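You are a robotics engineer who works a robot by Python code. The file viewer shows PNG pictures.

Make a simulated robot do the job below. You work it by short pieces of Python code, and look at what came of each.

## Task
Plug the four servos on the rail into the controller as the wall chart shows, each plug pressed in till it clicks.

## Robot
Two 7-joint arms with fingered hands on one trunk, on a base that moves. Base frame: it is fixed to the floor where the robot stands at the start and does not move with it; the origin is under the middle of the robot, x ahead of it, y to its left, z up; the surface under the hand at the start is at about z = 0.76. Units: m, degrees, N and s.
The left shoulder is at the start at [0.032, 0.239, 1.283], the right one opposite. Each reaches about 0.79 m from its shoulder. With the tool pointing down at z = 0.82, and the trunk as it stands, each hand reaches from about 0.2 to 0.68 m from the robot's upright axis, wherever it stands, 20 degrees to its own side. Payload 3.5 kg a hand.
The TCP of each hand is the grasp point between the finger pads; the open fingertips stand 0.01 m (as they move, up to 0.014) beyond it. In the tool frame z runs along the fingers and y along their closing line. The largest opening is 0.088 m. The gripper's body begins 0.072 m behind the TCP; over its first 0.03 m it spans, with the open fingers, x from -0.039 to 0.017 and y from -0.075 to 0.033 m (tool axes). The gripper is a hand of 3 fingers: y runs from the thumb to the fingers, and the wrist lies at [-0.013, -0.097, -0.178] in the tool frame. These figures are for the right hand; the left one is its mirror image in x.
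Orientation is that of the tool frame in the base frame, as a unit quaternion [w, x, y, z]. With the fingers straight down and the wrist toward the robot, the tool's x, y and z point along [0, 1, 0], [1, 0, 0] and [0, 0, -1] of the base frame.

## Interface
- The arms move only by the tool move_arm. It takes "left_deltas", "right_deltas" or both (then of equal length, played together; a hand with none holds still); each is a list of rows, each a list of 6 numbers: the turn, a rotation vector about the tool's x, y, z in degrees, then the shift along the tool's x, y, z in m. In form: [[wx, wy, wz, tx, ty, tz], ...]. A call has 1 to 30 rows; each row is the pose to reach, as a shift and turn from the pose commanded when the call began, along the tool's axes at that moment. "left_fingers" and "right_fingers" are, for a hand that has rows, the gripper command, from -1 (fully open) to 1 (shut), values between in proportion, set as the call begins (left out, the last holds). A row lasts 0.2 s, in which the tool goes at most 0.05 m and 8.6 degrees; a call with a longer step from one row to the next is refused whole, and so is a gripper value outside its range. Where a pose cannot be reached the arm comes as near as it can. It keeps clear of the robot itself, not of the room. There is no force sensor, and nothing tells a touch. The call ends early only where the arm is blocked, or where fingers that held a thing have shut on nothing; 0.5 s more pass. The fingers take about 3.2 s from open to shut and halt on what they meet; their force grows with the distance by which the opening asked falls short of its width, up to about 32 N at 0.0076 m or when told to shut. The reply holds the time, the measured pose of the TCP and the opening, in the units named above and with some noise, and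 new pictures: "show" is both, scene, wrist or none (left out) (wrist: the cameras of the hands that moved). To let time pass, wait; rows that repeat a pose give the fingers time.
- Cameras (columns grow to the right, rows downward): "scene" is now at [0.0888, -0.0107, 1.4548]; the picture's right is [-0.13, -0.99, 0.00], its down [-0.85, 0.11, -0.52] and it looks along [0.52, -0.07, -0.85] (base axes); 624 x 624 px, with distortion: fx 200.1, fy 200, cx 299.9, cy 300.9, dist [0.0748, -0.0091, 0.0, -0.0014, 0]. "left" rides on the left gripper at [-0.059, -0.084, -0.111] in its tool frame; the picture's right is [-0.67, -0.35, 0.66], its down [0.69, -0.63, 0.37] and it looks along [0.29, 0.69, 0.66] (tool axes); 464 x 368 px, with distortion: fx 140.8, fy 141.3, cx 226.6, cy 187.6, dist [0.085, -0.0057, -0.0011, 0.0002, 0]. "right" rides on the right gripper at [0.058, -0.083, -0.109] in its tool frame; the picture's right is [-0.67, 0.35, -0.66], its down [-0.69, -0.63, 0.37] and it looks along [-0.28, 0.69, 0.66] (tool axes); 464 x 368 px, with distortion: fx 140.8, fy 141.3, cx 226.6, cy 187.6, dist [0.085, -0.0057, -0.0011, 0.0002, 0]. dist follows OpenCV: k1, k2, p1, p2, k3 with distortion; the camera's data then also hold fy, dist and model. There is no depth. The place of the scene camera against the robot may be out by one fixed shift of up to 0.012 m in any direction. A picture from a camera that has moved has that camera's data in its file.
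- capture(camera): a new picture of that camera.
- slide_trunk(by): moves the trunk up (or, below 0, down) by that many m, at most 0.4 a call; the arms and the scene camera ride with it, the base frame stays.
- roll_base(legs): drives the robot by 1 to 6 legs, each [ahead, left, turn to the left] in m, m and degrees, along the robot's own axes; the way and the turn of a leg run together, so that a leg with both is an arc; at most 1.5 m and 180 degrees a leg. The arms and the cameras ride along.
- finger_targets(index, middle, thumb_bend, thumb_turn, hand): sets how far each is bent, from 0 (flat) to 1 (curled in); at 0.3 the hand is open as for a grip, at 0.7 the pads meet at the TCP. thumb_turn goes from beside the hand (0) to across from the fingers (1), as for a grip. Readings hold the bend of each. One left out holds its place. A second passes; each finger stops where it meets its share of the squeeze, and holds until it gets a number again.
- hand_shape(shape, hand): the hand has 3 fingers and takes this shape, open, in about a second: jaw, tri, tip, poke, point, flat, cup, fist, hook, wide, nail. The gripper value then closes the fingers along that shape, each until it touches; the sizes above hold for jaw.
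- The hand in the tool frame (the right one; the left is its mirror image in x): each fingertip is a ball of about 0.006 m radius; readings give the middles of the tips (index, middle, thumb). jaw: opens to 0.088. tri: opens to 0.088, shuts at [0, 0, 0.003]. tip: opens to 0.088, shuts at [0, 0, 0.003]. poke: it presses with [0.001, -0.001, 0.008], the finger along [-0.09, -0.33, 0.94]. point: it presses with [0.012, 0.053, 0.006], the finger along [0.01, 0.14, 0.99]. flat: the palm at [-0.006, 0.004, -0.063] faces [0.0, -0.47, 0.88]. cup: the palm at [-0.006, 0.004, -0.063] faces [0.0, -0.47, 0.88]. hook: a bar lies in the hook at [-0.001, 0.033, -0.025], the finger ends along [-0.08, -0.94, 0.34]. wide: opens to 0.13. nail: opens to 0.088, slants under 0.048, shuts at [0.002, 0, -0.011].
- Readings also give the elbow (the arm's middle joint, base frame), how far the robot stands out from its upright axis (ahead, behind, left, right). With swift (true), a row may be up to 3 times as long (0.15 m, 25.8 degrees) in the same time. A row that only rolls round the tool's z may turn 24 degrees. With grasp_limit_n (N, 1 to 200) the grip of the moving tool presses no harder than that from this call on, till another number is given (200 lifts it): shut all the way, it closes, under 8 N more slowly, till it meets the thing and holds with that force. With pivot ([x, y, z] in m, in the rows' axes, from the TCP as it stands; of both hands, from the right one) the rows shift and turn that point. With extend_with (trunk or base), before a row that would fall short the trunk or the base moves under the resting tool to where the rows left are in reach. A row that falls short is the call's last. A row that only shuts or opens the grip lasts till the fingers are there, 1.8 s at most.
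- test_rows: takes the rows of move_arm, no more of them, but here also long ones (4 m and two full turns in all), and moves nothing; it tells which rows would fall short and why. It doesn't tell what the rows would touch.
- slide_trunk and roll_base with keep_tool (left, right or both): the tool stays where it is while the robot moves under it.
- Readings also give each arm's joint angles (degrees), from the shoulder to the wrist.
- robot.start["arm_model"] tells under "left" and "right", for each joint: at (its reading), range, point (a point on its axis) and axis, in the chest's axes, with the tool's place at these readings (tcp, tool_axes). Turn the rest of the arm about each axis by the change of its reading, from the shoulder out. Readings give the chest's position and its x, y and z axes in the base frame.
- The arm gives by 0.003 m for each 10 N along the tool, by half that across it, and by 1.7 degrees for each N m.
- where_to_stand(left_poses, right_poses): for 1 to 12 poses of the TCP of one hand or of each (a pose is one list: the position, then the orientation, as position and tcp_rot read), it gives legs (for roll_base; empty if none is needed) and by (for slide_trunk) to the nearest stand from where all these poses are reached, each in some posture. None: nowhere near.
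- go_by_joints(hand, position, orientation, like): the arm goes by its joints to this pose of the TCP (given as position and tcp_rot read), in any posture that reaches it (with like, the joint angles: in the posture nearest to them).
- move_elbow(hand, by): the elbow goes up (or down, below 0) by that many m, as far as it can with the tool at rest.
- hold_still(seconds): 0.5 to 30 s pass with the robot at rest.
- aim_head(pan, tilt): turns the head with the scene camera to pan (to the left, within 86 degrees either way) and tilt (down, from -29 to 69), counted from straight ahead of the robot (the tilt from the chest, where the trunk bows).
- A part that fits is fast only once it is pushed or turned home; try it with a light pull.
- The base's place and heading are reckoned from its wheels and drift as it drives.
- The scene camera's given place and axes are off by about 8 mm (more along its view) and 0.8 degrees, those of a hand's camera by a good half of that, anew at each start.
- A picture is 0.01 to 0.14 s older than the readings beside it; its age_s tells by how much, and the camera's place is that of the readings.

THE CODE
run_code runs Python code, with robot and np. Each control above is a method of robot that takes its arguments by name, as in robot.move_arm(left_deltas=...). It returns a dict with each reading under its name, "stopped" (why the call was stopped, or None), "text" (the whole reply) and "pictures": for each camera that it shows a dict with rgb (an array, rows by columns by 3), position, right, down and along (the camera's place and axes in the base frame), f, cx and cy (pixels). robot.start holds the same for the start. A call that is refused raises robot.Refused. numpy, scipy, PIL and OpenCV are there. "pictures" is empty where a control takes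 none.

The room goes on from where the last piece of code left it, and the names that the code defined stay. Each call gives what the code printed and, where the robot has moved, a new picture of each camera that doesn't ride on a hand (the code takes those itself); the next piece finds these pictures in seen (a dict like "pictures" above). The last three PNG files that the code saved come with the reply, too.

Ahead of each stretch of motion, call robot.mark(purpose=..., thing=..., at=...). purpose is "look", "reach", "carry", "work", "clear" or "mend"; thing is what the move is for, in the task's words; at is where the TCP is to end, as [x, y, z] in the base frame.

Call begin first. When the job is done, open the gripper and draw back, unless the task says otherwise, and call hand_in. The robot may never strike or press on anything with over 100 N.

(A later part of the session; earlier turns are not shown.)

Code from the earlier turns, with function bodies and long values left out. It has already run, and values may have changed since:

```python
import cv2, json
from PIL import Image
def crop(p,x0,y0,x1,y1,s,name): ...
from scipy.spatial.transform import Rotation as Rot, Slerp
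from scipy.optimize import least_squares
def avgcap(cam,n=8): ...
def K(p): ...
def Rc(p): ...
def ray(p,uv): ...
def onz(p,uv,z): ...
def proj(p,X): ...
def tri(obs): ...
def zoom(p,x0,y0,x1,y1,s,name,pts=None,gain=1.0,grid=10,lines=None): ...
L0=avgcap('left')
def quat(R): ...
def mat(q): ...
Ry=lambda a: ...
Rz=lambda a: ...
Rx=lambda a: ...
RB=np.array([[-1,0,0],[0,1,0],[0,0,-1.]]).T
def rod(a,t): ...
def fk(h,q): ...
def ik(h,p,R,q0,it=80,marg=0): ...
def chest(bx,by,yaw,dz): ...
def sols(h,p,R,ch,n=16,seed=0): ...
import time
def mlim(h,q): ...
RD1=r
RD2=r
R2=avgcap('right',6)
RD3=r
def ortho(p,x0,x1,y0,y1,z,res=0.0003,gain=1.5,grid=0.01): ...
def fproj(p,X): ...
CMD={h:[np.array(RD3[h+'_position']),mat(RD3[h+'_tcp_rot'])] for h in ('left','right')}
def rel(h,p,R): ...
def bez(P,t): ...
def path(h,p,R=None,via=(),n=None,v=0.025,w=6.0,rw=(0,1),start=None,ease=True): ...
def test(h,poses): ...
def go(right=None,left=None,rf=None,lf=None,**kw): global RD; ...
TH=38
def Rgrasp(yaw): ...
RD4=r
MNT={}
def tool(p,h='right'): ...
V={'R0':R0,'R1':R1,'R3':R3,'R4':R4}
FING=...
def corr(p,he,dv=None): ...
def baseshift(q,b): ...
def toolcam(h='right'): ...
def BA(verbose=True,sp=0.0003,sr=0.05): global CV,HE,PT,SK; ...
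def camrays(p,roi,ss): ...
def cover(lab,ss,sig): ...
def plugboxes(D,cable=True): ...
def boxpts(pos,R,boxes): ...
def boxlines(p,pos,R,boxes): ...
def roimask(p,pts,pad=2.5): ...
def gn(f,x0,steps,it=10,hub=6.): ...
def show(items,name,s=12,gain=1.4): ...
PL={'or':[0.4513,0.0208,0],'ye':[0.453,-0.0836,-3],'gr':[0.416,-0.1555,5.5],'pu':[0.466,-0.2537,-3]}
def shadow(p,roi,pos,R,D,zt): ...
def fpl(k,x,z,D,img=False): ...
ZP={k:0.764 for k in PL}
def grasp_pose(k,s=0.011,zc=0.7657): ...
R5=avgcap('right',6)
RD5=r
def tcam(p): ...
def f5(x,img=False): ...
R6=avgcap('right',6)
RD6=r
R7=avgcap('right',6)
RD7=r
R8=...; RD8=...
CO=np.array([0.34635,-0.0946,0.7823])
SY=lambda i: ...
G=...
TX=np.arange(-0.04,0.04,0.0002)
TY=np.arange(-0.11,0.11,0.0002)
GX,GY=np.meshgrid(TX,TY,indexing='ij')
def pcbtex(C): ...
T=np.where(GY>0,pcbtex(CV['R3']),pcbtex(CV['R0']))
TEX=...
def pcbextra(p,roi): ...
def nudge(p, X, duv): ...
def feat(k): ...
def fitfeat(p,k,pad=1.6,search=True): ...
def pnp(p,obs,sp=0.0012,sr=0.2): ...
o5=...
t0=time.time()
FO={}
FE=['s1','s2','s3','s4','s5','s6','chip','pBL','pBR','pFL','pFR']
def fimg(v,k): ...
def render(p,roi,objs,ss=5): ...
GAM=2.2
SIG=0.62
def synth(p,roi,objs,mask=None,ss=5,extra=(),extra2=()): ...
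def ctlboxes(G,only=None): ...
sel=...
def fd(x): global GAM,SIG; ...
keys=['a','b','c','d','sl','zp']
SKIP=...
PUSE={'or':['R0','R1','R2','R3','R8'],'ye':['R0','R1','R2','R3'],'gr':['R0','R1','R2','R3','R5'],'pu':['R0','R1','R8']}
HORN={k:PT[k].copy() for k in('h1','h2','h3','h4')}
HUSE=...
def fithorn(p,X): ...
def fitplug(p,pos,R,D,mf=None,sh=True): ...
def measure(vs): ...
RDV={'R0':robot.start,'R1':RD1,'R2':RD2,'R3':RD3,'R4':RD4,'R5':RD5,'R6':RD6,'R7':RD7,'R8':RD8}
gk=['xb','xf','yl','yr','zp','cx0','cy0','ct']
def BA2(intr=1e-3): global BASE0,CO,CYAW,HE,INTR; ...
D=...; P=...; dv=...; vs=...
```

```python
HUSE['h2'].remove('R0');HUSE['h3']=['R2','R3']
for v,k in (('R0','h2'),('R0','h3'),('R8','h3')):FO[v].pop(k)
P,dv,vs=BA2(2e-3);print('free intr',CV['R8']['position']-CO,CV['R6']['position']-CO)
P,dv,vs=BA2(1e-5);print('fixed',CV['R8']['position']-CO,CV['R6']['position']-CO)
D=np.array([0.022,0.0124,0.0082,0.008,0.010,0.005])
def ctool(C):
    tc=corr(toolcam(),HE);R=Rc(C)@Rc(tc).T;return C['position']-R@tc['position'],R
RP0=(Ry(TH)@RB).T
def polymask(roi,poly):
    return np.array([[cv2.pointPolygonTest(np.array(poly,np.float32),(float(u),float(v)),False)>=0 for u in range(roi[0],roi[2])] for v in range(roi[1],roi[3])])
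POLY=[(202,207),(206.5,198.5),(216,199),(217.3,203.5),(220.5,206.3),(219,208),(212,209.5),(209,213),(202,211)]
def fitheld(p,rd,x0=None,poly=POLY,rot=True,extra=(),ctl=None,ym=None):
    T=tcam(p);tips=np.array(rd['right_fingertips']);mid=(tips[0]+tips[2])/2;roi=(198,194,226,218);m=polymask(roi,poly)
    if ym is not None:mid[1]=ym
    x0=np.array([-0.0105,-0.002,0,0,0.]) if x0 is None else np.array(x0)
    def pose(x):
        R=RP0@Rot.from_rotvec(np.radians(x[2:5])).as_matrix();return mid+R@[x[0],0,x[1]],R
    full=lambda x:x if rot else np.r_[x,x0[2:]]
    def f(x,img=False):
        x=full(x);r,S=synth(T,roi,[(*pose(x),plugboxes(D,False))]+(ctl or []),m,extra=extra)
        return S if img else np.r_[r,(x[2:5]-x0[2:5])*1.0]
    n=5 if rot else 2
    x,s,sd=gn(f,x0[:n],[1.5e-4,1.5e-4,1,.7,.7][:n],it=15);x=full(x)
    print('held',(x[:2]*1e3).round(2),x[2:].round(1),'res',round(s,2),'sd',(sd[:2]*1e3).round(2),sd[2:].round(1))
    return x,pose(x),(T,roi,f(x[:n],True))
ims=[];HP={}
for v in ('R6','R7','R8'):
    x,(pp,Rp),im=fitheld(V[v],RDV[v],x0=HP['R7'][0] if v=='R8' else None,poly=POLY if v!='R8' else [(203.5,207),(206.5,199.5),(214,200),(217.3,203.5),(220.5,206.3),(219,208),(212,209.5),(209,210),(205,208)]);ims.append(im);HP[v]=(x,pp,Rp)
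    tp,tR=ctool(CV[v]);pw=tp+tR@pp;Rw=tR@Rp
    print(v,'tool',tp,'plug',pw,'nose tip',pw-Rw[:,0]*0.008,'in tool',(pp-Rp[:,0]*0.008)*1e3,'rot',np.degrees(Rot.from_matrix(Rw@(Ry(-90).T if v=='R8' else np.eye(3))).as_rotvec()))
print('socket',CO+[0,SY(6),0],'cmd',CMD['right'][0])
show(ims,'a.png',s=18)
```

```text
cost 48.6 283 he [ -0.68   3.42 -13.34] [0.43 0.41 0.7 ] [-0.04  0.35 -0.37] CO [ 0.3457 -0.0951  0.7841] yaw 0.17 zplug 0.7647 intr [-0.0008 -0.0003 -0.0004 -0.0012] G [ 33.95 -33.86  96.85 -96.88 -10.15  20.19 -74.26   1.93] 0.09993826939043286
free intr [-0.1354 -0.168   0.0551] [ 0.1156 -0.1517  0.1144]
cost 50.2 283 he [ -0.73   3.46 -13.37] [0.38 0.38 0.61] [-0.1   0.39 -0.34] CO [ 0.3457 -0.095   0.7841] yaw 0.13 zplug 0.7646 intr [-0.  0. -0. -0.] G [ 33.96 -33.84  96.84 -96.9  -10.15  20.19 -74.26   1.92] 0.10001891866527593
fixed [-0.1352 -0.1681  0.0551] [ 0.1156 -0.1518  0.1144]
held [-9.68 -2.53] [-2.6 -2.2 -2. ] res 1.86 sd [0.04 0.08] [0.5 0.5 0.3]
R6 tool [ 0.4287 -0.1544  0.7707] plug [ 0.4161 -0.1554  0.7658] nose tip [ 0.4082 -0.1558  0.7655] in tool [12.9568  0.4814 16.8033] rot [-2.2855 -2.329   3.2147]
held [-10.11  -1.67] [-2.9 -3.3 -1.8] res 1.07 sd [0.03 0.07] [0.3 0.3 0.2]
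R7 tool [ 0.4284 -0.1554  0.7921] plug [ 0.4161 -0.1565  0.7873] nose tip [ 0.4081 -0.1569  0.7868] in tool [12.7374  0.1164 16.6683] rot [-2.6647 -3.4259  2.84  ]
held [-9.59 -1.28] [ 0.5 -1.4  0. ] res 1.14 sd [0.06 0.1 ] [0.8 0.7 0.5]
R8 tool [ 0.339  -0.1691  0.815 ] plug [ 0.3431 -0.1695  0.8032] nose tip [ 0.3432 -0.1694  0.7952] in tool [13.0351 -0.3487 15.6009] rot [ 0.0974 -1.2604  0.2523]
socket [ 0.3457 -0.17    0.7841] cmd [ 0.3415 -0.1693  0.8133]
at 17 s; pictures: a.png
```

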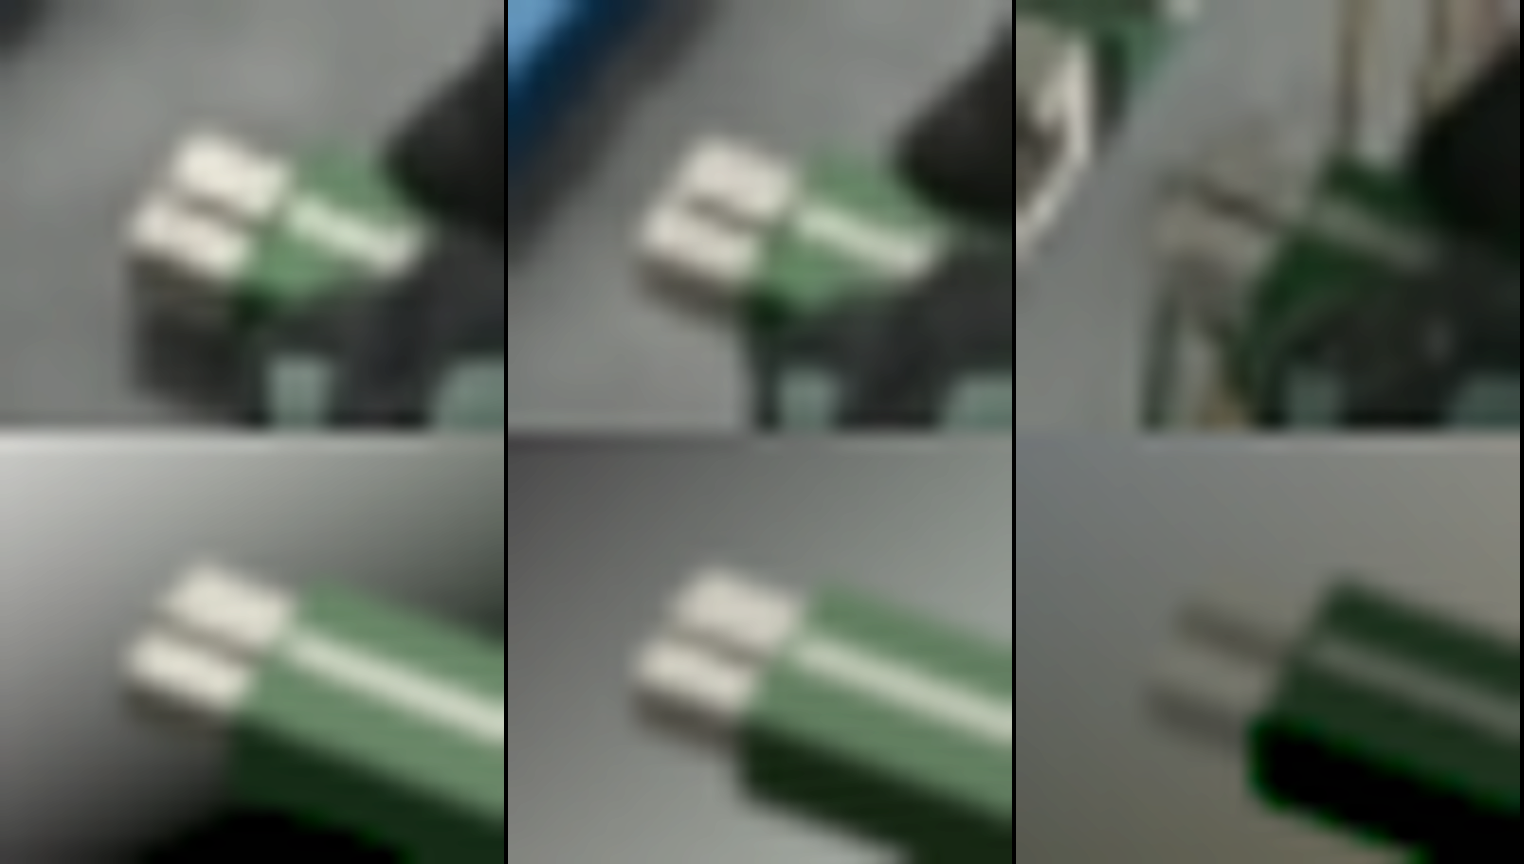

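```python
cch=np.array(RD['chest position']);CRc=np.array(RD['chest axes']).T;qL=np.array(RD['left_joint angles'])
print(RD['left_position'],RD['left_tcp_rot'],qL,CRc@fk('left',qL)[0]+cch)
def lcam(p,R):
    q=dict(L0);q['position']=p+R@MNT['left'][0];q['right'],q['down'],q['along']=(R@MNT['left'][1]).T;return q
def dbox(X,lo,hi):
    d=np.maximum(np.array(lo)-X,X-np.array(hi));return np.linalg.norm(np.maximum(d,0),axis=-1)+np.minimum(d.max(-1),0)
HS=np.array([[0,.05,.003,.015],[0,-.05,0,.01],[0,.05,-.035,.02],[0,-.04,-.04,.015],[.005,0,-.07,.035],[.01,-.04,-.1,.04],[.013,-.065,-.135,.045],[.013,-.097,-.178,.068],[-.062,-.09,-.118,.024]])
def lspheres(p,R,q):
    Pj=fk('left',q)[2]@CRc.T+cch;w=p+R@HS[7,:3];e=Pj[3]
    return np.vstack([p+HS[:,:3]@R.T,[e+(w-e)*t for t in (0,.25,.5,.75)]]),np.r_[HS[:,3],[.06]*4]
def lclear(p,R,q):
    X,r=lspheres(p,R,q)
    return dict(table=(dbox(X,[.225,-.6,.7],[.9,.235,.76])-r).min(),bench=(dbox(X,[.195,.25,.5],[.9,2,.9])-r).min(),stap=(dbox(X,[.27,.27,.9],[.34,.45,.96])-r).min(),
      work=min((dbox(X,[.15,-.4,.7],[.42,.03,.97])-r).min(),(dbox(X,[.42,-.4,.7],[.72,.085,1.0])-r).min()),torso=(np.hypot(X[:,0],X[:,1])-.17-r).min())
SP=np.array([CO+[0,SY(i),0.005] for i in (1,2,4,6)])
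def score(x,verbose=False):
    p=x[:3];R=Rot.from_rotvec(x[3:]).as_matrix()@CMD['left'][1];c=lcam(p,R)
    Xs=np.vstack([SP,CO+[-.034,.097,-.01],CO+[.034,.097,-.01],SP+[0,0,.02]])
    cc=(Xs-c['position'])@Rc(c)
    if (cc[:,2]/np.linalg.norm(cc,axis=1)).min()<0.45:return -99
    uv=fproj(c,Xs);pen=np.maximum(0,np.max([12-uv[:,0],uv[:,0]-452,14-uv[:,1],uv[:,1]-356]))*0.05
    pen+=np.maximum(0,np.minimum(285-uv[:,0],uv[:,1]-140)).max()*0.05
    if pen>3:return -50-pen
    q,e=ik('left',CRc.T@(p-cch),CRc.T@R,qL,it=40,marg=8)
    cl=lclear(p,R,q);pen+=sum(max(0,0.04-v) for v in cl.values())*60+e*100
    ez=fproj(c,SP+[0,0,.001])-uv[:4];ev=fproj(c,SP+[.00083,.00056,0])-uv[:4];sens=np.abs(ez[:,0]*ev[:,1]-ez[:,1]*ev[:,0])/np.linalg.norm(ez,axis=1)
    d=c['position']-SP;el=np.degrees(np.arcsin(d[:,2]/np.linalg.norm(d,axis=1)));pen+=max(0,el.max()-30)*0.03+max(0,c['position'][0]-0.30)*20
    if verbose:print('tcp',p,'cam',c['position'],'toolz',R[:,2],'tooly',R[:,1],'q',q.round(),'sens',sens,'el',el,{k:round(v,3) for k,v in cl.items()},uv[:4].round().tolist(),pen)
    return sens.min()-pen
rs=np.random.RandomState(1);cand=[]
for i in range(14000):
    x=np.r_[rs.uniform([.2,.06,.8],[.5,.22,1.02]),rs.normal(0,.9,3)];cand.append((score(x),x))
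cand.sort(key=lambda a:-a[0]);best=[]
for s,x in cand[:7]:
    for i in range(900):
        y=x+rs.normal(0,1,6)*np.r_[[.012]*3,[.12]*3]*rs.choice([1,.4,.15]);t=score(y)
        if t>s:s,x=t,y
    best.append((s,x));print(round(s,2),round(np.degrees(np.linalg.norm(x[3:]))),end=' ');score(x,True)
```

```text
[0.3905, 0.4062, 0.9946] [-0.001, 0.497, 0.868, -0.002] [  46.    13.8   -8.4  107.    61.3 -136.7   75. ] [0.3893 0.4045 0.9983]
0.93 63 tcp [0.3578 0.1734 0.9335] cam [0.2187 0.1667 0.9924] toolz [ 0.4172 -0.0607 -0.9068] tooly [ 0.7936 -0.4619  0.396 ] q [ 26.  20. -38. 127.  46. -76.  21.] sens [1.2944 1.4191 1.6407 1.8086] el [41.987  38.9765 33.7247 29.4573] {'table': np.float64(0.144), 'bench': np.float64(0.045), 'stap': np.float64(0.04), 'work': np.float64(0.054), 'torso': np.float64(0.074)} [[397.0, 132.0], [408.0, 111.0], [430.0, 70.0], [452.0, 29.0]] 0.3596784260081112
0.76 88 tcp [0.2666 0.1795 0.9938] cam [0.1217 0.2203 0.9796] toolz [ 0.6366 -0.6202 -0.4584] tooly [ 0.4377 -0.1988  0.8769] q [ -6.   9. -12. 131. 105. -62. -37.] sens [0.7668 0.7701 0.7728 0.7712] el [30.1083 28.4858 25.5157 22.943 ] {'table': np.float64(0.18), 'bench': np.float64(0.049), 'stap': np.float64(0.05), 'work': np.float64(0.138), 'torso': np.float64(0.046)} [[407.0, 286.0], [417.0, 274.0], [435.0, 252.0], [451.0, 234.0]] 0.008057668381790038
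0.77 87 tcp [0.2712 0.201  0.9958] cam [0.1266 0.2444 0.9877] toolz [ 0.5863 -0.684  -0.434 ] tooly [ 0.4974 -0.1189  0.8593] q [ -3.  13.  -9. 128. 111. -61. -31.] sens [0.7761 0.7799 0.7838 0.7834] el [30.041  28.4186 25.4828 22.9595] {'table': np.float64(0.183), 'bench': np.float64(0.042), 'stap': np.float64(0.041), 'work': np.float64(0.152), 'torso': np.float64(0.068)} [[403.0, 297.0], [413.0, 287.0], [433.0, 269.0], [450.0, 254.0]] 0.001616553182873477
0.7 81 tcp [0.2856 0.1965 0.9878] cam [0.1377 0.2278 0.9916] toolz [ 0.6377 -0.4581 -0.6193] tooly [ 0.5161 -0.3428  0.785 ] q [ -0.  10. -11. 134.  89. -67. -26.] sens [0.7731 0.7873 0.8109 0.8282] el [32.0452 30.2657 27.044  24.2817] {'table': np.float64(0.179), 'bench': np.float64(0.051), 'stap': np.float64(0.041), 'work': np.float64(0.129), 'torso': np.float64(0.053)} [[408.0, 225.0], [416.0, 213.0], [431.0, 190.0], [444.0, 170.0]] 0.075855224620961
0.77 86 tcp [0.2874 0.1714 0.9707] cam [0.1403 0.2049 0.9616] toolz [ 0.6947 -0.4189 -0.5848] tooly [ 0.4273 -0.4137  0.8039] q [ -3.  12. -19. 132.  87. -57. -41.] sens [0.7749 0.7829 0.7943 0.7999] el [29.5248 27.7868 24.647  21.9763] {'table': np.float64(0.16), 'bench': np.float64(0.05), 'stap': np.float64(0.041), 'work': np.float64(0.111), 'torso': np.float64(0.051)} [[404.0, 215.0], [410.0, 201.0], [422.0, 176.0], [433.0, 154.0]] 0.00291068403250146
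1.13 138 tcp [0.3978 0.1915 0.9103] cam [0.255  0.2079 0.9571] toolz [ 0.7554  0.5948 -0.2749] tooly [ 0.2894 -0.6792 -0.6745] q [ 63.  25. -78. 116.  38. -96. -10.] sens [1.2668 1.2868 1.2981 1.2842] el [34.4016 31.5656 26.9339 23.3733] {'table': np.float64(0.101), 'bench': np.float64(0.04), 'stap': np.float64(0.041), 'work': np.float64(0.042), 'torso': np.float64(0.045)} [[119.0, 58.0], [100.0, 52.0], [63.0, 41.0], [29.0, 29.0]] 0.13232734365856286
0.63 101 tcp [0.2318 0.157  0.995 ] cam [0.0976 0.212  0.9524] toolz [ 0.6601 -0.6701 -0.3394] tooly [ 0.2213 -0.2583  0.9404] q [-11.  10. -14. 130. 123. -68. -58.] sens [0.7179 0.6988 0.6635 0.6312] el [25.6612 24.3358 21.8741 19.712 ] {'table': np.float64(0.178), 'bench': np.float64(0.045), 'stap': np.float64(0.074), 'work': np.float64(0.118), 'torso': np.float64(0.04)} [[405.0, 309.0], [411.0, 294.0], [423.0, 270.0], [434.0, 249.0]] 0.005683014546831086
at 17 s; pictures: none, as the robot has not moved
```

```python
def score2(x,verbose=False):
    s=score(x,verbose)
    if s<-40:return s
    c=lcam(x[:3],Rot.from_rotvec(x[3:]).as_matrix()@CMD['left'][1]);d=c['position']-SP;d/=np.linalg.norm(d,axis=1)[:,None]
    F=np.array([0.0005,0.010,0.014])+np.linspace(0,.04,9)[:,None]*[-.7,.45,.55]
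    oc=np.sqrt((F**2).sum(1)[:,None]-(F@d.T)**2).min(0)
    if verbose:print('  occl',oc)
    return s-max(0,0.0088-oc.min())*300
best2=[]
for s,x in [best[0],best[4],best[3],best[5]]:
    s=score2(x)
    for i in range(5000):
        y=x+rs.normal(0,1,6)*np.r_[[.012]*3,[.12]*3]*rs.choice([1,.4,.15,.05]);t=score2(y)
        if t>s:s,x=t,y
    best2.append((s,x));print(round(s,2),round(np.degrees(np.linalg.norm(x[3:]))),end=' ');score2(x,True)
```

```text
1.1 76 tcp [0.3409 0.1568 0.9223] cam [0.1904 0.1593 0.9364] toolz [ 0.667  -0.0454 -0.7436] tooly [ 0.6027 -0.5538  0.5745] q [ 21.  30. -49. 129.  20. -45.  15.] sens [1.1573 1.2503 1.4269 1.5837] el [31.8309 29.4663 25.346  22.0211] {'table': np.float64(0.124), 'bench': np.float64(0.04), 'stap': np.float64(0.04), 'work': np.float64(0.049), 'torso': np.float64(0.047)} [[391.0, 122.0], [399.0, 100.0], [413.0, 59.0], [427.0, 19.0]] 0.057667261201609324
  occl [0.0093 0.0099 0.0106 0.0108]
0.83 81 tcp [0.2895 0.1682 0.9608] cam [0.1402 0.1918 0.9574] toolz [ 0.692  -0.4116 -0.593 ] tooly [ 0.4918 -0.3326  0.8047] q [ -5.  12. -21. 132.  81. -52. -38.] sens [0.8292 0.8562 0.9031 0.9406] el [29.6942 27.9386 24.7465 22.0224] {'table': np.float64(0.151), 'bench': np.float64(0.045), 'stap': np.float64(0.04), 'work': np.float64(0.108), 'torso': np.float64(0.04)} [[405.0, 220.0], [415.0, 206.0], [434.0, 180.0], [451.0, 156.0]] 0.0013397892425509946
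  occl [0.0109 0.011  0.0112 0.0112]
0.79 80 tcp [0.2812 0.1962 0.9743] cam [0.1324 0.2225 0.9754] toolz [ 0.6615 -0.4504 -0.5996] tooly [ 0.5158 -0.307   0.7998] q [ -4.  12. -13. 133.  89. -60. -32.] sens [0.7937 0.8152 0.8525 0.8824] el [29.9751 28.2931 25.2465 22.6368] {'table': np.float64(0.164), 'bench': np.float64(0.042), 'stap': np.float64(0.04), 'work': np.float64(0.131), 'torso': np.float64(0.055)} [[408.0, 223.0], [417.0, 210.0], [435.0, 187.0], [451.0, 166.0]] 0.00010412682459905489
  occl [0.0103 0.0106 0.0109 0.011 ]
0.82 139 tcp [0.3979 0.1895 0.9093] cam [0.2535 0.2096 0.9491] toolz [ 0.7846  0.5754 -0.2309] tooly [ 0.3028 -0.6806 -0.6672] q [ 64.  26. -82. 117.  33. -94.  -9.] sens [1.2986 1.3207 1.3349 1.3218] el [32.8909 30.149  25.6896 22.2749] {'table': np.float64(0.1), 'bench': np.float64(0.04), 'stap': np.float64(0.04), 'work': np.float64(0.041), 'torso': np.float64(0.04)} [[115.0, 60.0], [96.0, 55.0], [60.0, 45.0], [27.0, 36.0]] 0.08694430881477228
  occl [0.0075 0.0083 0.0091 0.0097]
at 17 s; pictures: none, as the robot has not moved
```

```python
x=best2[0][1];pL=x[:3];RL=Rz(-1.0)@Rot.from_rotvec(x[3:]).as_matrix()@CMD['left'][1]
ps=path('left',pL,RL,via=[[0.39,0.30,1.035],[0.365,0.14,1.02]],v=0.04,w=7.5)
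q=qL;mn=1
for p_,R_ in ps:
    q,e=ik('left',CRc.T@(p_-cch),CRc.T@R_,q,marg=5);cl=lclear(p_,R_,q);mn=min(mn,min(cl.values()));print(p_,q.round(),round(e,4),{k:round(float(v),3) for k,v in cl.items()})
t=test('left',ps);print(t)
if t.startswith('every') and mn>0.02:
    robot.mark(purpose='look',thing='controller sockets',at=pL.tolist())
    r=go(left=ps)
    L9=avgcap('left',8);R9=avgcap('right',8);RD9=r
    zoom(L9,0,0,464,368,3,'a.png',grid=20,gain=1.3);zoom(L9,350,0,464,170,7,'b.png',gain=1.4)
```

```text
[0.3904 0.391  1.0003] [  45.   14.  -10.  109.   61. -134.   73.] 0.0 {'table': 0.223, 'bench': 0.065, 'stap': 0.029, 'work': 0.228, 'torso': 0.152}
[0.3896 0.37   1.0061] [  44.   14.  -12.  113.   60. -133.   72.] 0.0 {'table': 0.22, 'bench': 0.065, 'stap': 0.032, 'work': 0.218, 'torso': 0.148}
[0.388  0.344  1.0113] [  43.   13.  -15.  117.   59. -130.   70.] 0.0 {'table': 0.217, 'bench': 0.066, 'stap': 0.034, 'work': 0.206, 'torso': 0.143}
[0.3854 0.3142 1.0147] [  41.   13.  -19.  122.   56. -126.   67.] 0.0 {'table': 0.214, 'bench': 0.069, 'stap': 0.035, 'work': 0.196, 'torso': 0.135}
[0.3818 0.2823 1.0155] [  40.   14.  -23.  126.   53. -120.   63.] 0.0 {'table': 0.213, 'bench': 0.071, 'stap': 0.032, 'work': 0.186, 'torso': 0.12}
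[0.3772 0.2505 1.013 ] [  38.   15.  -29.  129.   48. -113.   59.] 0.0 {'table': 0.215, 'bench': 0.072, 'stap': 0.032, 'work': 0.154, 'torso': 0.098}
[0.3718 0.2211 1.0066] [  36.   16.  -34.  132.   43. -105.   54.] 0.0 {'table': 0.217, 'bench': 0.076, 'stap': 0.042, 'work': 0.119, 'torso': 0.076}
[0.3659 0.196  0.9966] [ 34.  19. -39. 133.  37. -95.  49.] 0.0 {'table': 0.205, 'bench': 0.076, 'stap': 0.055, 'work': 0.088, 'torso': 0.058}
[0.3599 0.1767 0.9833] [ 32.  22. -44. 134.  31. -84.  44.] 0.0 {'table': 0.189, 'bench': 0.073, 'stap': 0.068, 'work': 0.064, 'torso': 0.047}
[0.3541 0.1639 0.9678] [ 30.  25. -48. 133.  25. -73.  38.] 0.0 {'table': 0.172, 'bench': 0.069, 'stap': 0.069, 'work': 0.05, 'torso': 0.041}
[0.3488 0.1573 0.9513] [ 29.  29. -51. 132.  21. -61.  33.] 0.0 {'table': 0.154, 'bench': 0.063, 'stap': 0.059, 'work': 0.045, 'torso': 0.041}
[0.3443 0.1556 0.9355] [ 28.  32. -53. 131.  17. -51.  29.] 0.0 {'table': 0.137, 'bench': 0.058, 'stap': 0.048, 'work': 0.046, 'torso': 0.045}
[0.3409 0.1568 0.9223] [ 27.  35. -55. 129.  14. -43.  26.] 0.0 {'table': 0.124, 'bench': 0.04, 'stap': 0.038, 'work': 0.049, 'torso': 0.05}
every row is in reach
left fingertips at the last pose, as now bent (base frame): [[0.369, 0.125, 0.949], [0.376, 0.136, 0.954], [0.312, 0.185, 0.895]]
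left t 20.6 pos [0.3417 0.1562 0.9234] err mm [ 0.8 -0.6  1.1] rot err [ 0.    0.05 -0.05] gap 0.0876 
  q [27.4, 35.2, -54.8, 129.6, 14.1, -43.9, 26.6] elbow [-0.039, 0.4167, 0.9451] tips [[-0.0053, 0.0493, 0.0021], [0.0095, 0.0493, 0.0035], [-0.0002, -0.0501, 0.0005]] [0.3, 0.3, 0.3, 0.97] chest [0.002, -0.0001, 1.1824] [-0.0036, -0.0002, 30.5]
at 21 s; pictures: scene, a.png, b.png
```

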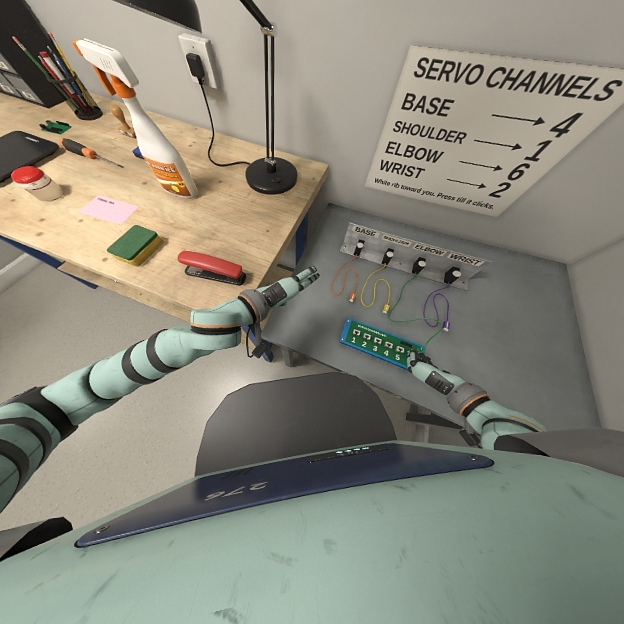

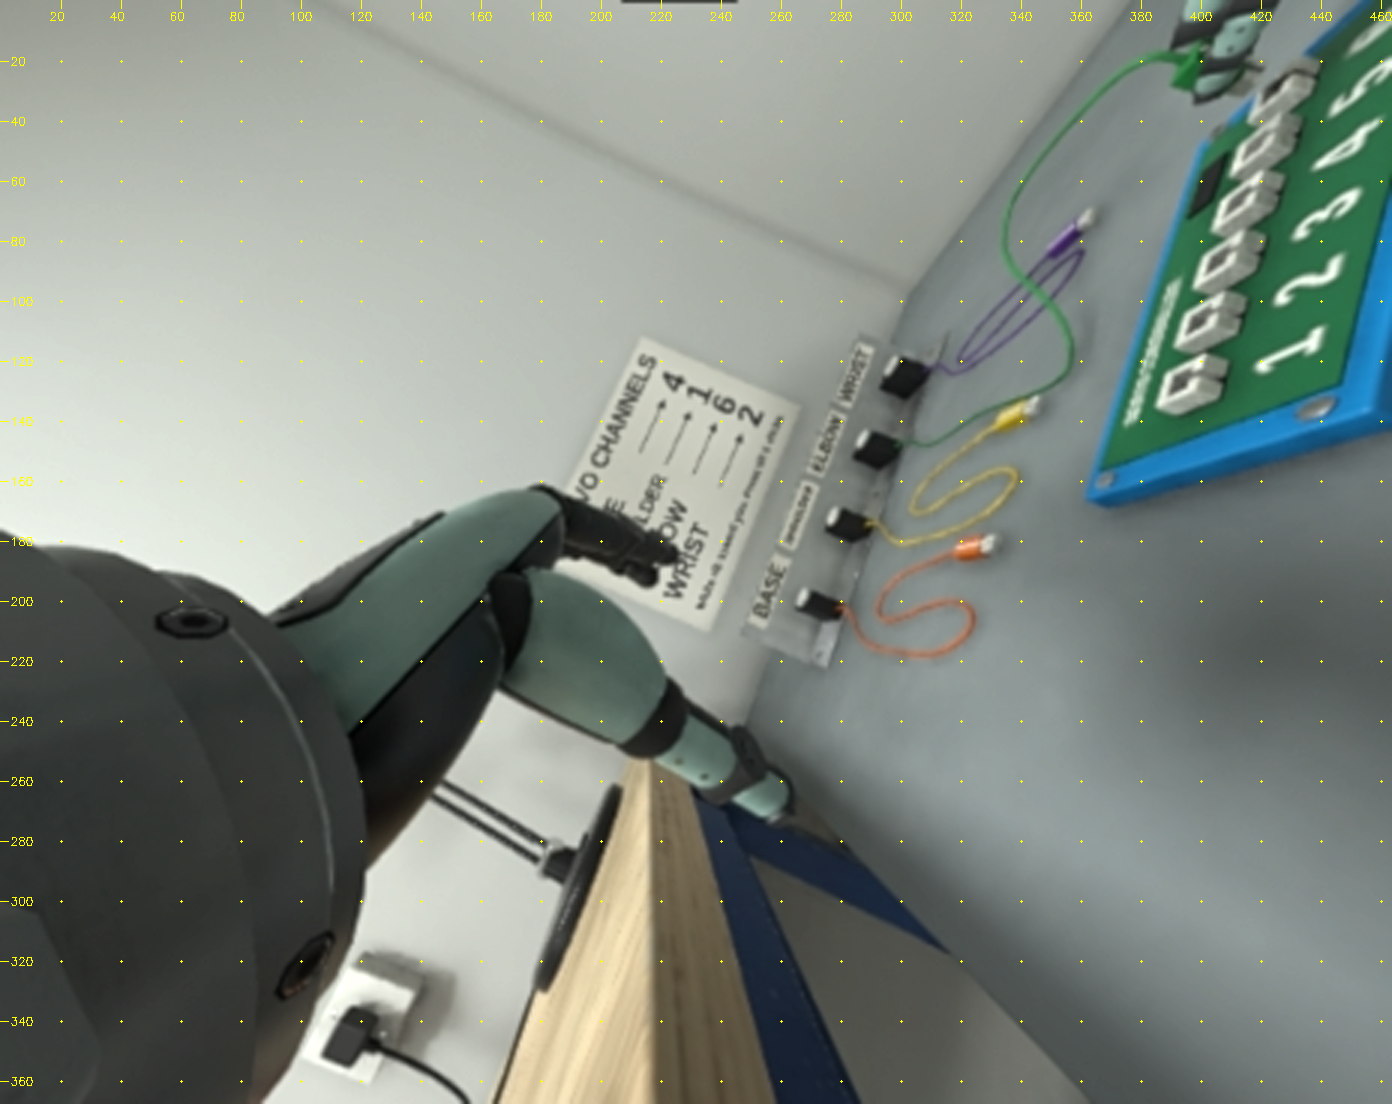

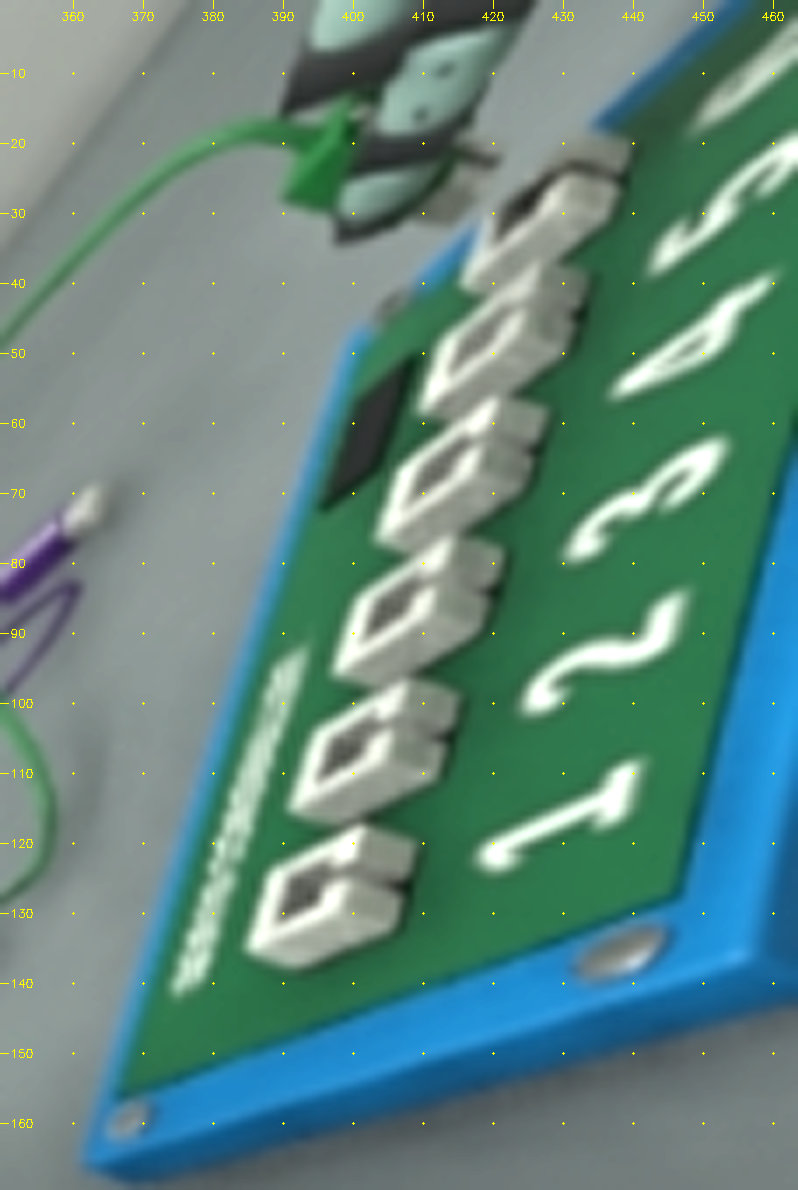

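```python
G.update(px=0.038,py=0.107,tp=0.0016,zt=-0.0236)
def locate(p,init,feats,plugs=(),sp=0.001,sr=0.1,verbose=True,prior=None):
    q=dict(p);q.update({k:init[k] for k in('position','right','down','along')});pr=dict(q)
    if prior is not None:pr.update({k:prior[k] for k in('position','right','down','along')})
    for rep in range(3):
        obs=[];nm=[]
        for k in feats:
            o=fitfeat(q,k)
            if o:obs.append((feat(k)[0]+CO,o['uv'],{'s':.07,'c':.12,'p':.15}[k[0]]));nm.append(k)
        for k in plugs:
            X=np.array([*PL[k][:2],ZP[k]]);obs.append((X,fitplug(q,X,Rz(PL[k][2]),D)['uv'],.2));nm.append(k)
        q,s=pnp(pr,obs,sp,sr)
    if verbose:print('cam',q['position'],'d',(s.x[:3]*1e3).round(2),np.degrees(s.x[3:]).round(2),{k:tuple((fproj(q,X)[0]-uv).round(2).tolist()) for k,(X,uv,w) in zip(nm,obs)})
    q['fo']={k:(X,uv) for k,(X,uv,w) in zip(nm,obs)}
    return q
def local(q,k):
    X,uv=q['fo'][k];return nudge(q,X,uv-fproj(q,X)[0])
i0=pnp(L9,[(CO+[0,SY(1),0],(394,127),.5),(CO+[0,SY(4),0],(412.7,66.5),.5),(CO+[0,SY(6),0],(425.3,28.5),.5),(CO+feat('pFL')[0],(446.5,127.5),.5),(CO+feat('pBL')[0],(365.5,156.5),.5),(np.array([*PL['or'][:2],.7646]),(327.5,181.7),1),(np.array([*PL['pu'][:2],.7646]),(359,74.5),1)],0.008,0.6)[0]
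CL9=locate(L9,i0,['s1','s2','s3','s4','s5','s6','chip','pFL','pBL'],['or','pu'],0.01,1,prior=L9)
CR9=locate(R9,CV['R8'],['s1','s2','s3','s4','s5','s6','pBR','pFR'],['or','pu'])
tp,tR=ctool(CR9);_,pp,Rp=HP['R8'];pw=tp+tR@pp;Rw=tR@Rp;print(tp,pw)
def over(cams,pw,Rw,name,n=None,s=16,w=22,h=18,gain=1.6,lines=True):
    rows=[]
    for c in cams:
        u,v=fproj(c,pw-Rw[:,0]*0.002)[0].round().astype(int);v=max(v,h);u=min(u,464-w)
        rows.append(np.vstack([zoom(c,u-w,v-h,u+w,v+h,s,None,gain=gain,grid=5),zoom(c,u-w,v-h,u+w,v+h,s,None,gain=gain,grid=0,lines=boxlines(c,pw,Rw,plugboxes(D,False)[:3]))]))
    Image.fromarray(np.hstack(rows)).save(name)
over([CL9,CR9],pw,Rw,'a.png',w=26)
```

```text
cam [0.1868 0.1632 0.9421] d [-4.5   0.62  3.03] [0.43 0.2  0.08] {'s1': (0.0, 0.01), 's2': (0.07, -0.07), 's3': (0.01, 0.0), 's4': (-0.06, 0.03), 's5': (-0.05, -0.0), 's6': (0.13, -0.01), 'chip': (-0.12, -0.06), 'pFL': (-0.11, 0.06), 'pBL': (-0.02, 0.04), 'or': (0.15, 0.07), 'pu': (-0.1, 0.26)}
cam [ 0.2105 -0.263   0.839 ] d [-0.05  0.13 -0.24] [-0.    0.02  0.05] {'s1': (0.01, -0.0), 's2': (0.01, -0.0), 's3': (0.01, -0.01), 's4': (-0.05, 0.02), 's5': (0.01, -0.01), 's6': (0.03, -0.12), 'pBR': (-0.1, 0.32), 'pFR': (0.02, 0.25), 'or': (0.06, 0.1), 'pu': (-0.02, -0.1)}
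[ 0.3389 -0.1689  0.8147] [ 0.3429 -0.1692  0.8029]
at 21 s; pictures: a.png
```

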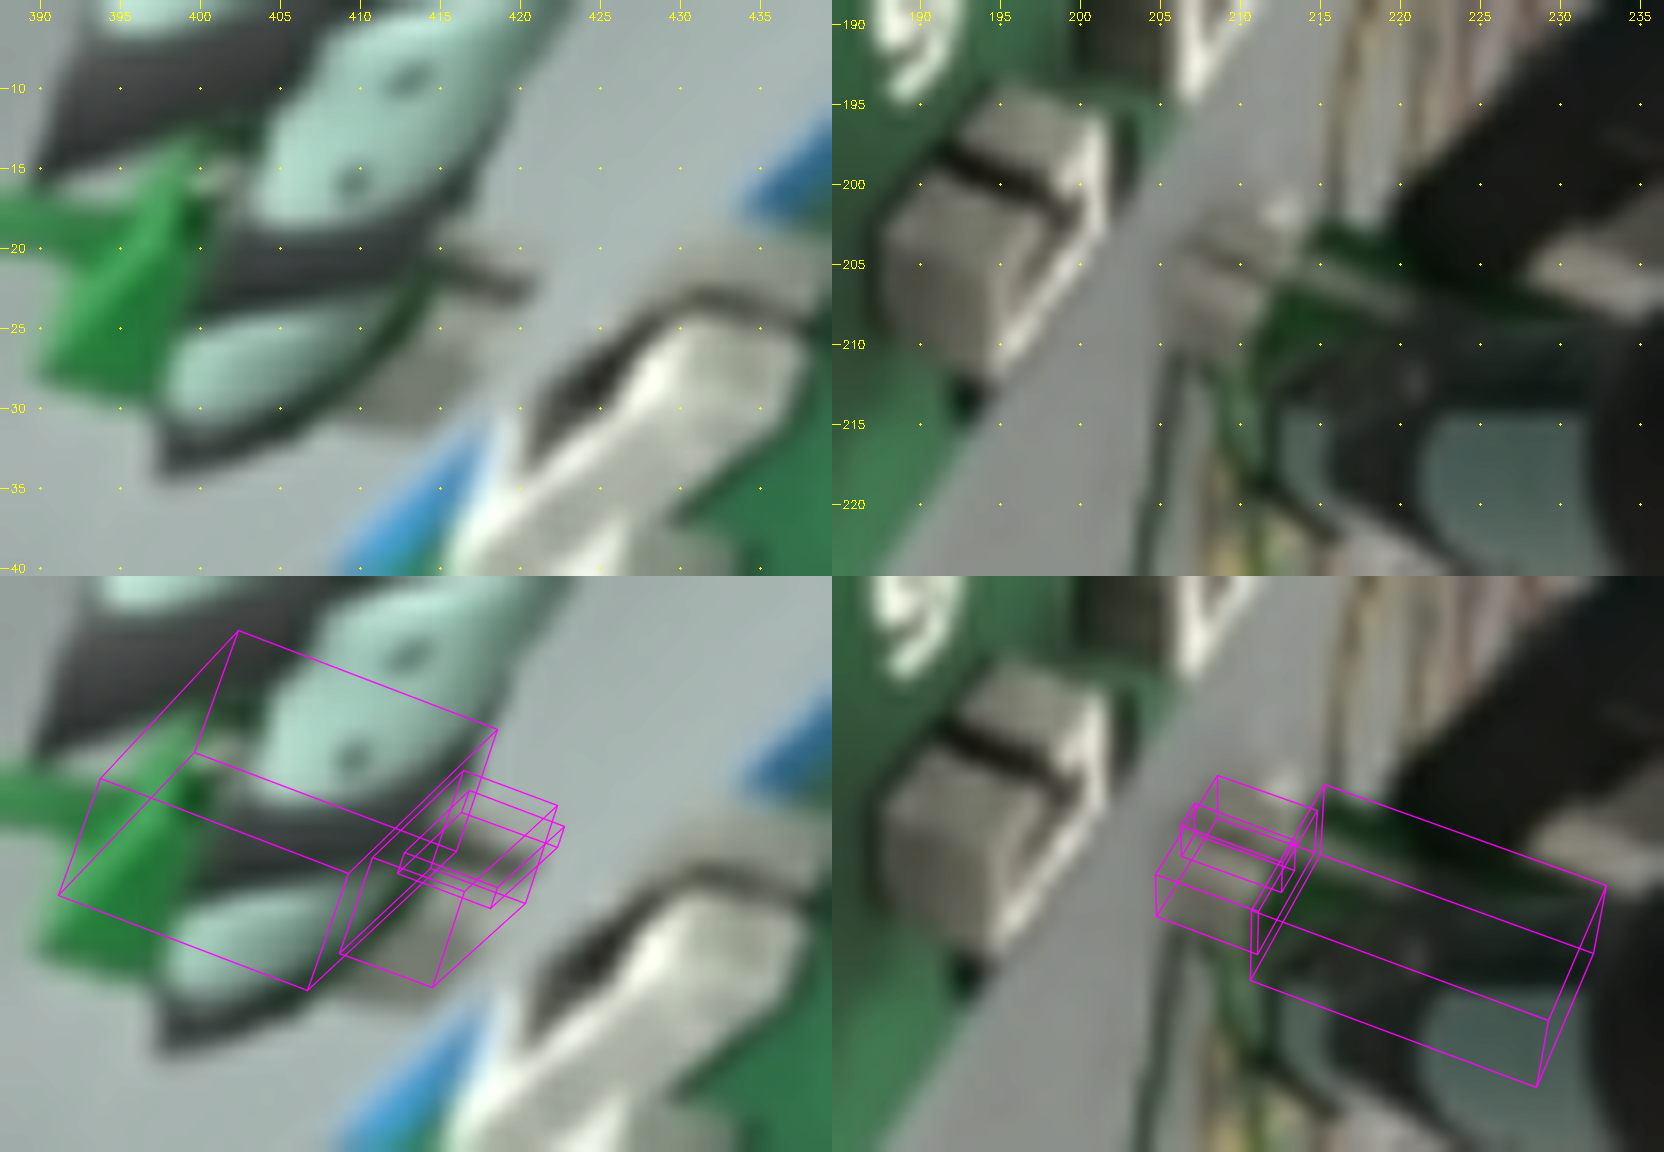

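```python
def sphmask(p,roi,S):
    d=camrays(p,roi,1)@Rc(p).T;d/=np.linalg.norm(d,axis=1)[:,None];m=np.zeros(len(d),bool)
    for c,r in S:
        v=c-p['position'];m|=(v@v-(d@v)**2)<r*r
    return m.reshape(roi[3]-roi[1],-1)
def fingsph(tp,tR,rd):
    t=np.array(rd['right_fingertips'])
    I=[(tp+tR@(t[0]+[-0.0003,0.001,0.001]+s*np.array([0,.55,-.83])),0.0078) for s in np.linspace(0,.04,9)]+[(tp+tR@(t[0]+[0,0.002,0.005]),0.0065)]
    T=[(tp+tR@(t[2]+[0,0.001,0.001]+s*np.array([0,-.4,-.92])),0.0078 if s<.008 else 0.0105) for s in np.linspace(0,.04,9)]
    return I,T
KH=0.0015
def plugboxes(D,cable=True):
    L,W,H,l,w,h=D
    b=[(1,[0,-W/2,-H/2],[L,W/2,H/2]),(2,[-l,-w/2,-h/2],[0,w/2,h/2]),(3,[-l,-.0011,0],[0,.0011,h/2+KH]),(4,[.001,-.0012,0],[L-.001,.0012,H/2+.0003])]
    if cable:b.append((5,[L,-.0014,-.001],[L+.012,.0014,.001]))
    return b
RUP=Ry(-90)
def fit2(CL,CR,rd,n,pw,Rw,name='b.png',rw=1.0,prior=None):
    tp,tR=ctool(CR);I,T=fingsph(tp,tR,rd);views=[]
    for c,side in ((CL,'L'),(CR,'R')):
        if 's%d'%n in c['fo']:c=local(c,'s%d'%n)
        roi,m=roimask(c,boxpts(pw,Rw,plugboxes(D,False)),2.0)
        inner=cover(render(c,roi,[(pw,Rw,plugboxes(D,False))],3),3,.7)[0]<0.1
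        if side=='L':m&=~sphmask(c,roi,I)&~(sphmask(c,roi,T)&~inner)
        else:m&=polymask(roi,[(190,210),(205,190),(216,195),(217.3,203.5),(220.5,206.3),(219,208),(212,209.5),(209,213),(200,216)])
        views.append((c,roi,m))
    ctl=(CO,np.eye(3),ctlboxes(G,[n-1,n,n+1]));tip0=pw-Rw[:,0]*0.006
    a0=np.degrees(Rot.from_matrix(Rw@RUP.T).as_rotvec());ap=a0 if prior is None else np.array(prior)
    def pose(x):
        R=Rot.from_rotvec(np.radians(x[3:6])).as_matrix()@RUP;return x[:3]+R[:,0]*0.006,R
    def f(x,img=False):
        o=[synth(c,roi,[(*pose(x),plugboxes(D)),ctl],m) for c,roi,m in views]
        if img:return [(c,roi,(s[1]*(0.45+0.55*m[...,None])).astype(np.uint8)) for (c,roi,m),s in zip(views,o)]
        return np.r_[o[0][0],o[1][0],(x[3:6]-ap)*rw]
    x,s,sd=gn(f,np.r_[tip0,a0],[2e-4]*3+[.8,.8,1.5],it=15);pw,Rw=pose(x)
    e=pw-Rw[:,0]*0.008-(CO+[0,SY(n),0])
    print('nose tip - hole mm',(e*1e3).round(2),'tilt',x[3:].round(1),'res',round(s,2),'sd',(sd[:3]*1e3).round(2),sd[3:].round(1),'| tip in tool',(tR.T@(pw-Rw[:,0]*0.008-tp)*1e3).round(2),'tool-cmd',((tp-CMD['right'][0])*1e3).round(2))
    if name:show(f(x,True),name,s=16,gain=1.6)
    return pw,Rw,e
pw,Rw,e=fit2(CL9,CR9,RD9,6,pw+[0.001,0.0007,0],Rw)
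pw,Rw,e=fit2(CL9,CR9,RD9,6,pw,Rw)
over([CL9,CR9],pw,Rw,'a.png',w=26)
```

```text
nose tip - hole mm [-0.96  2.39 10.  ] tilt [-1.8 -1.1 -0.3] res 2.17 sd [0.05 0.09 0.05] [0.3 0.2 0.5] | tip in tool [12.59  1.23 17.35] tool-cmd [-2.66  0.42  1.45]
nose tip - hole mm [-0.96  2.25 10.16] tilt [-2.5 -1.   2.2] res 2.13 sd [0.05 0.09 0.06] [0.4 0.2 0.7] | tip in tool [12.46  1.08 17.26] tool-cmd [-2.66  0.42  1.45]
at 21 s; pictures: b.png, a.png
```

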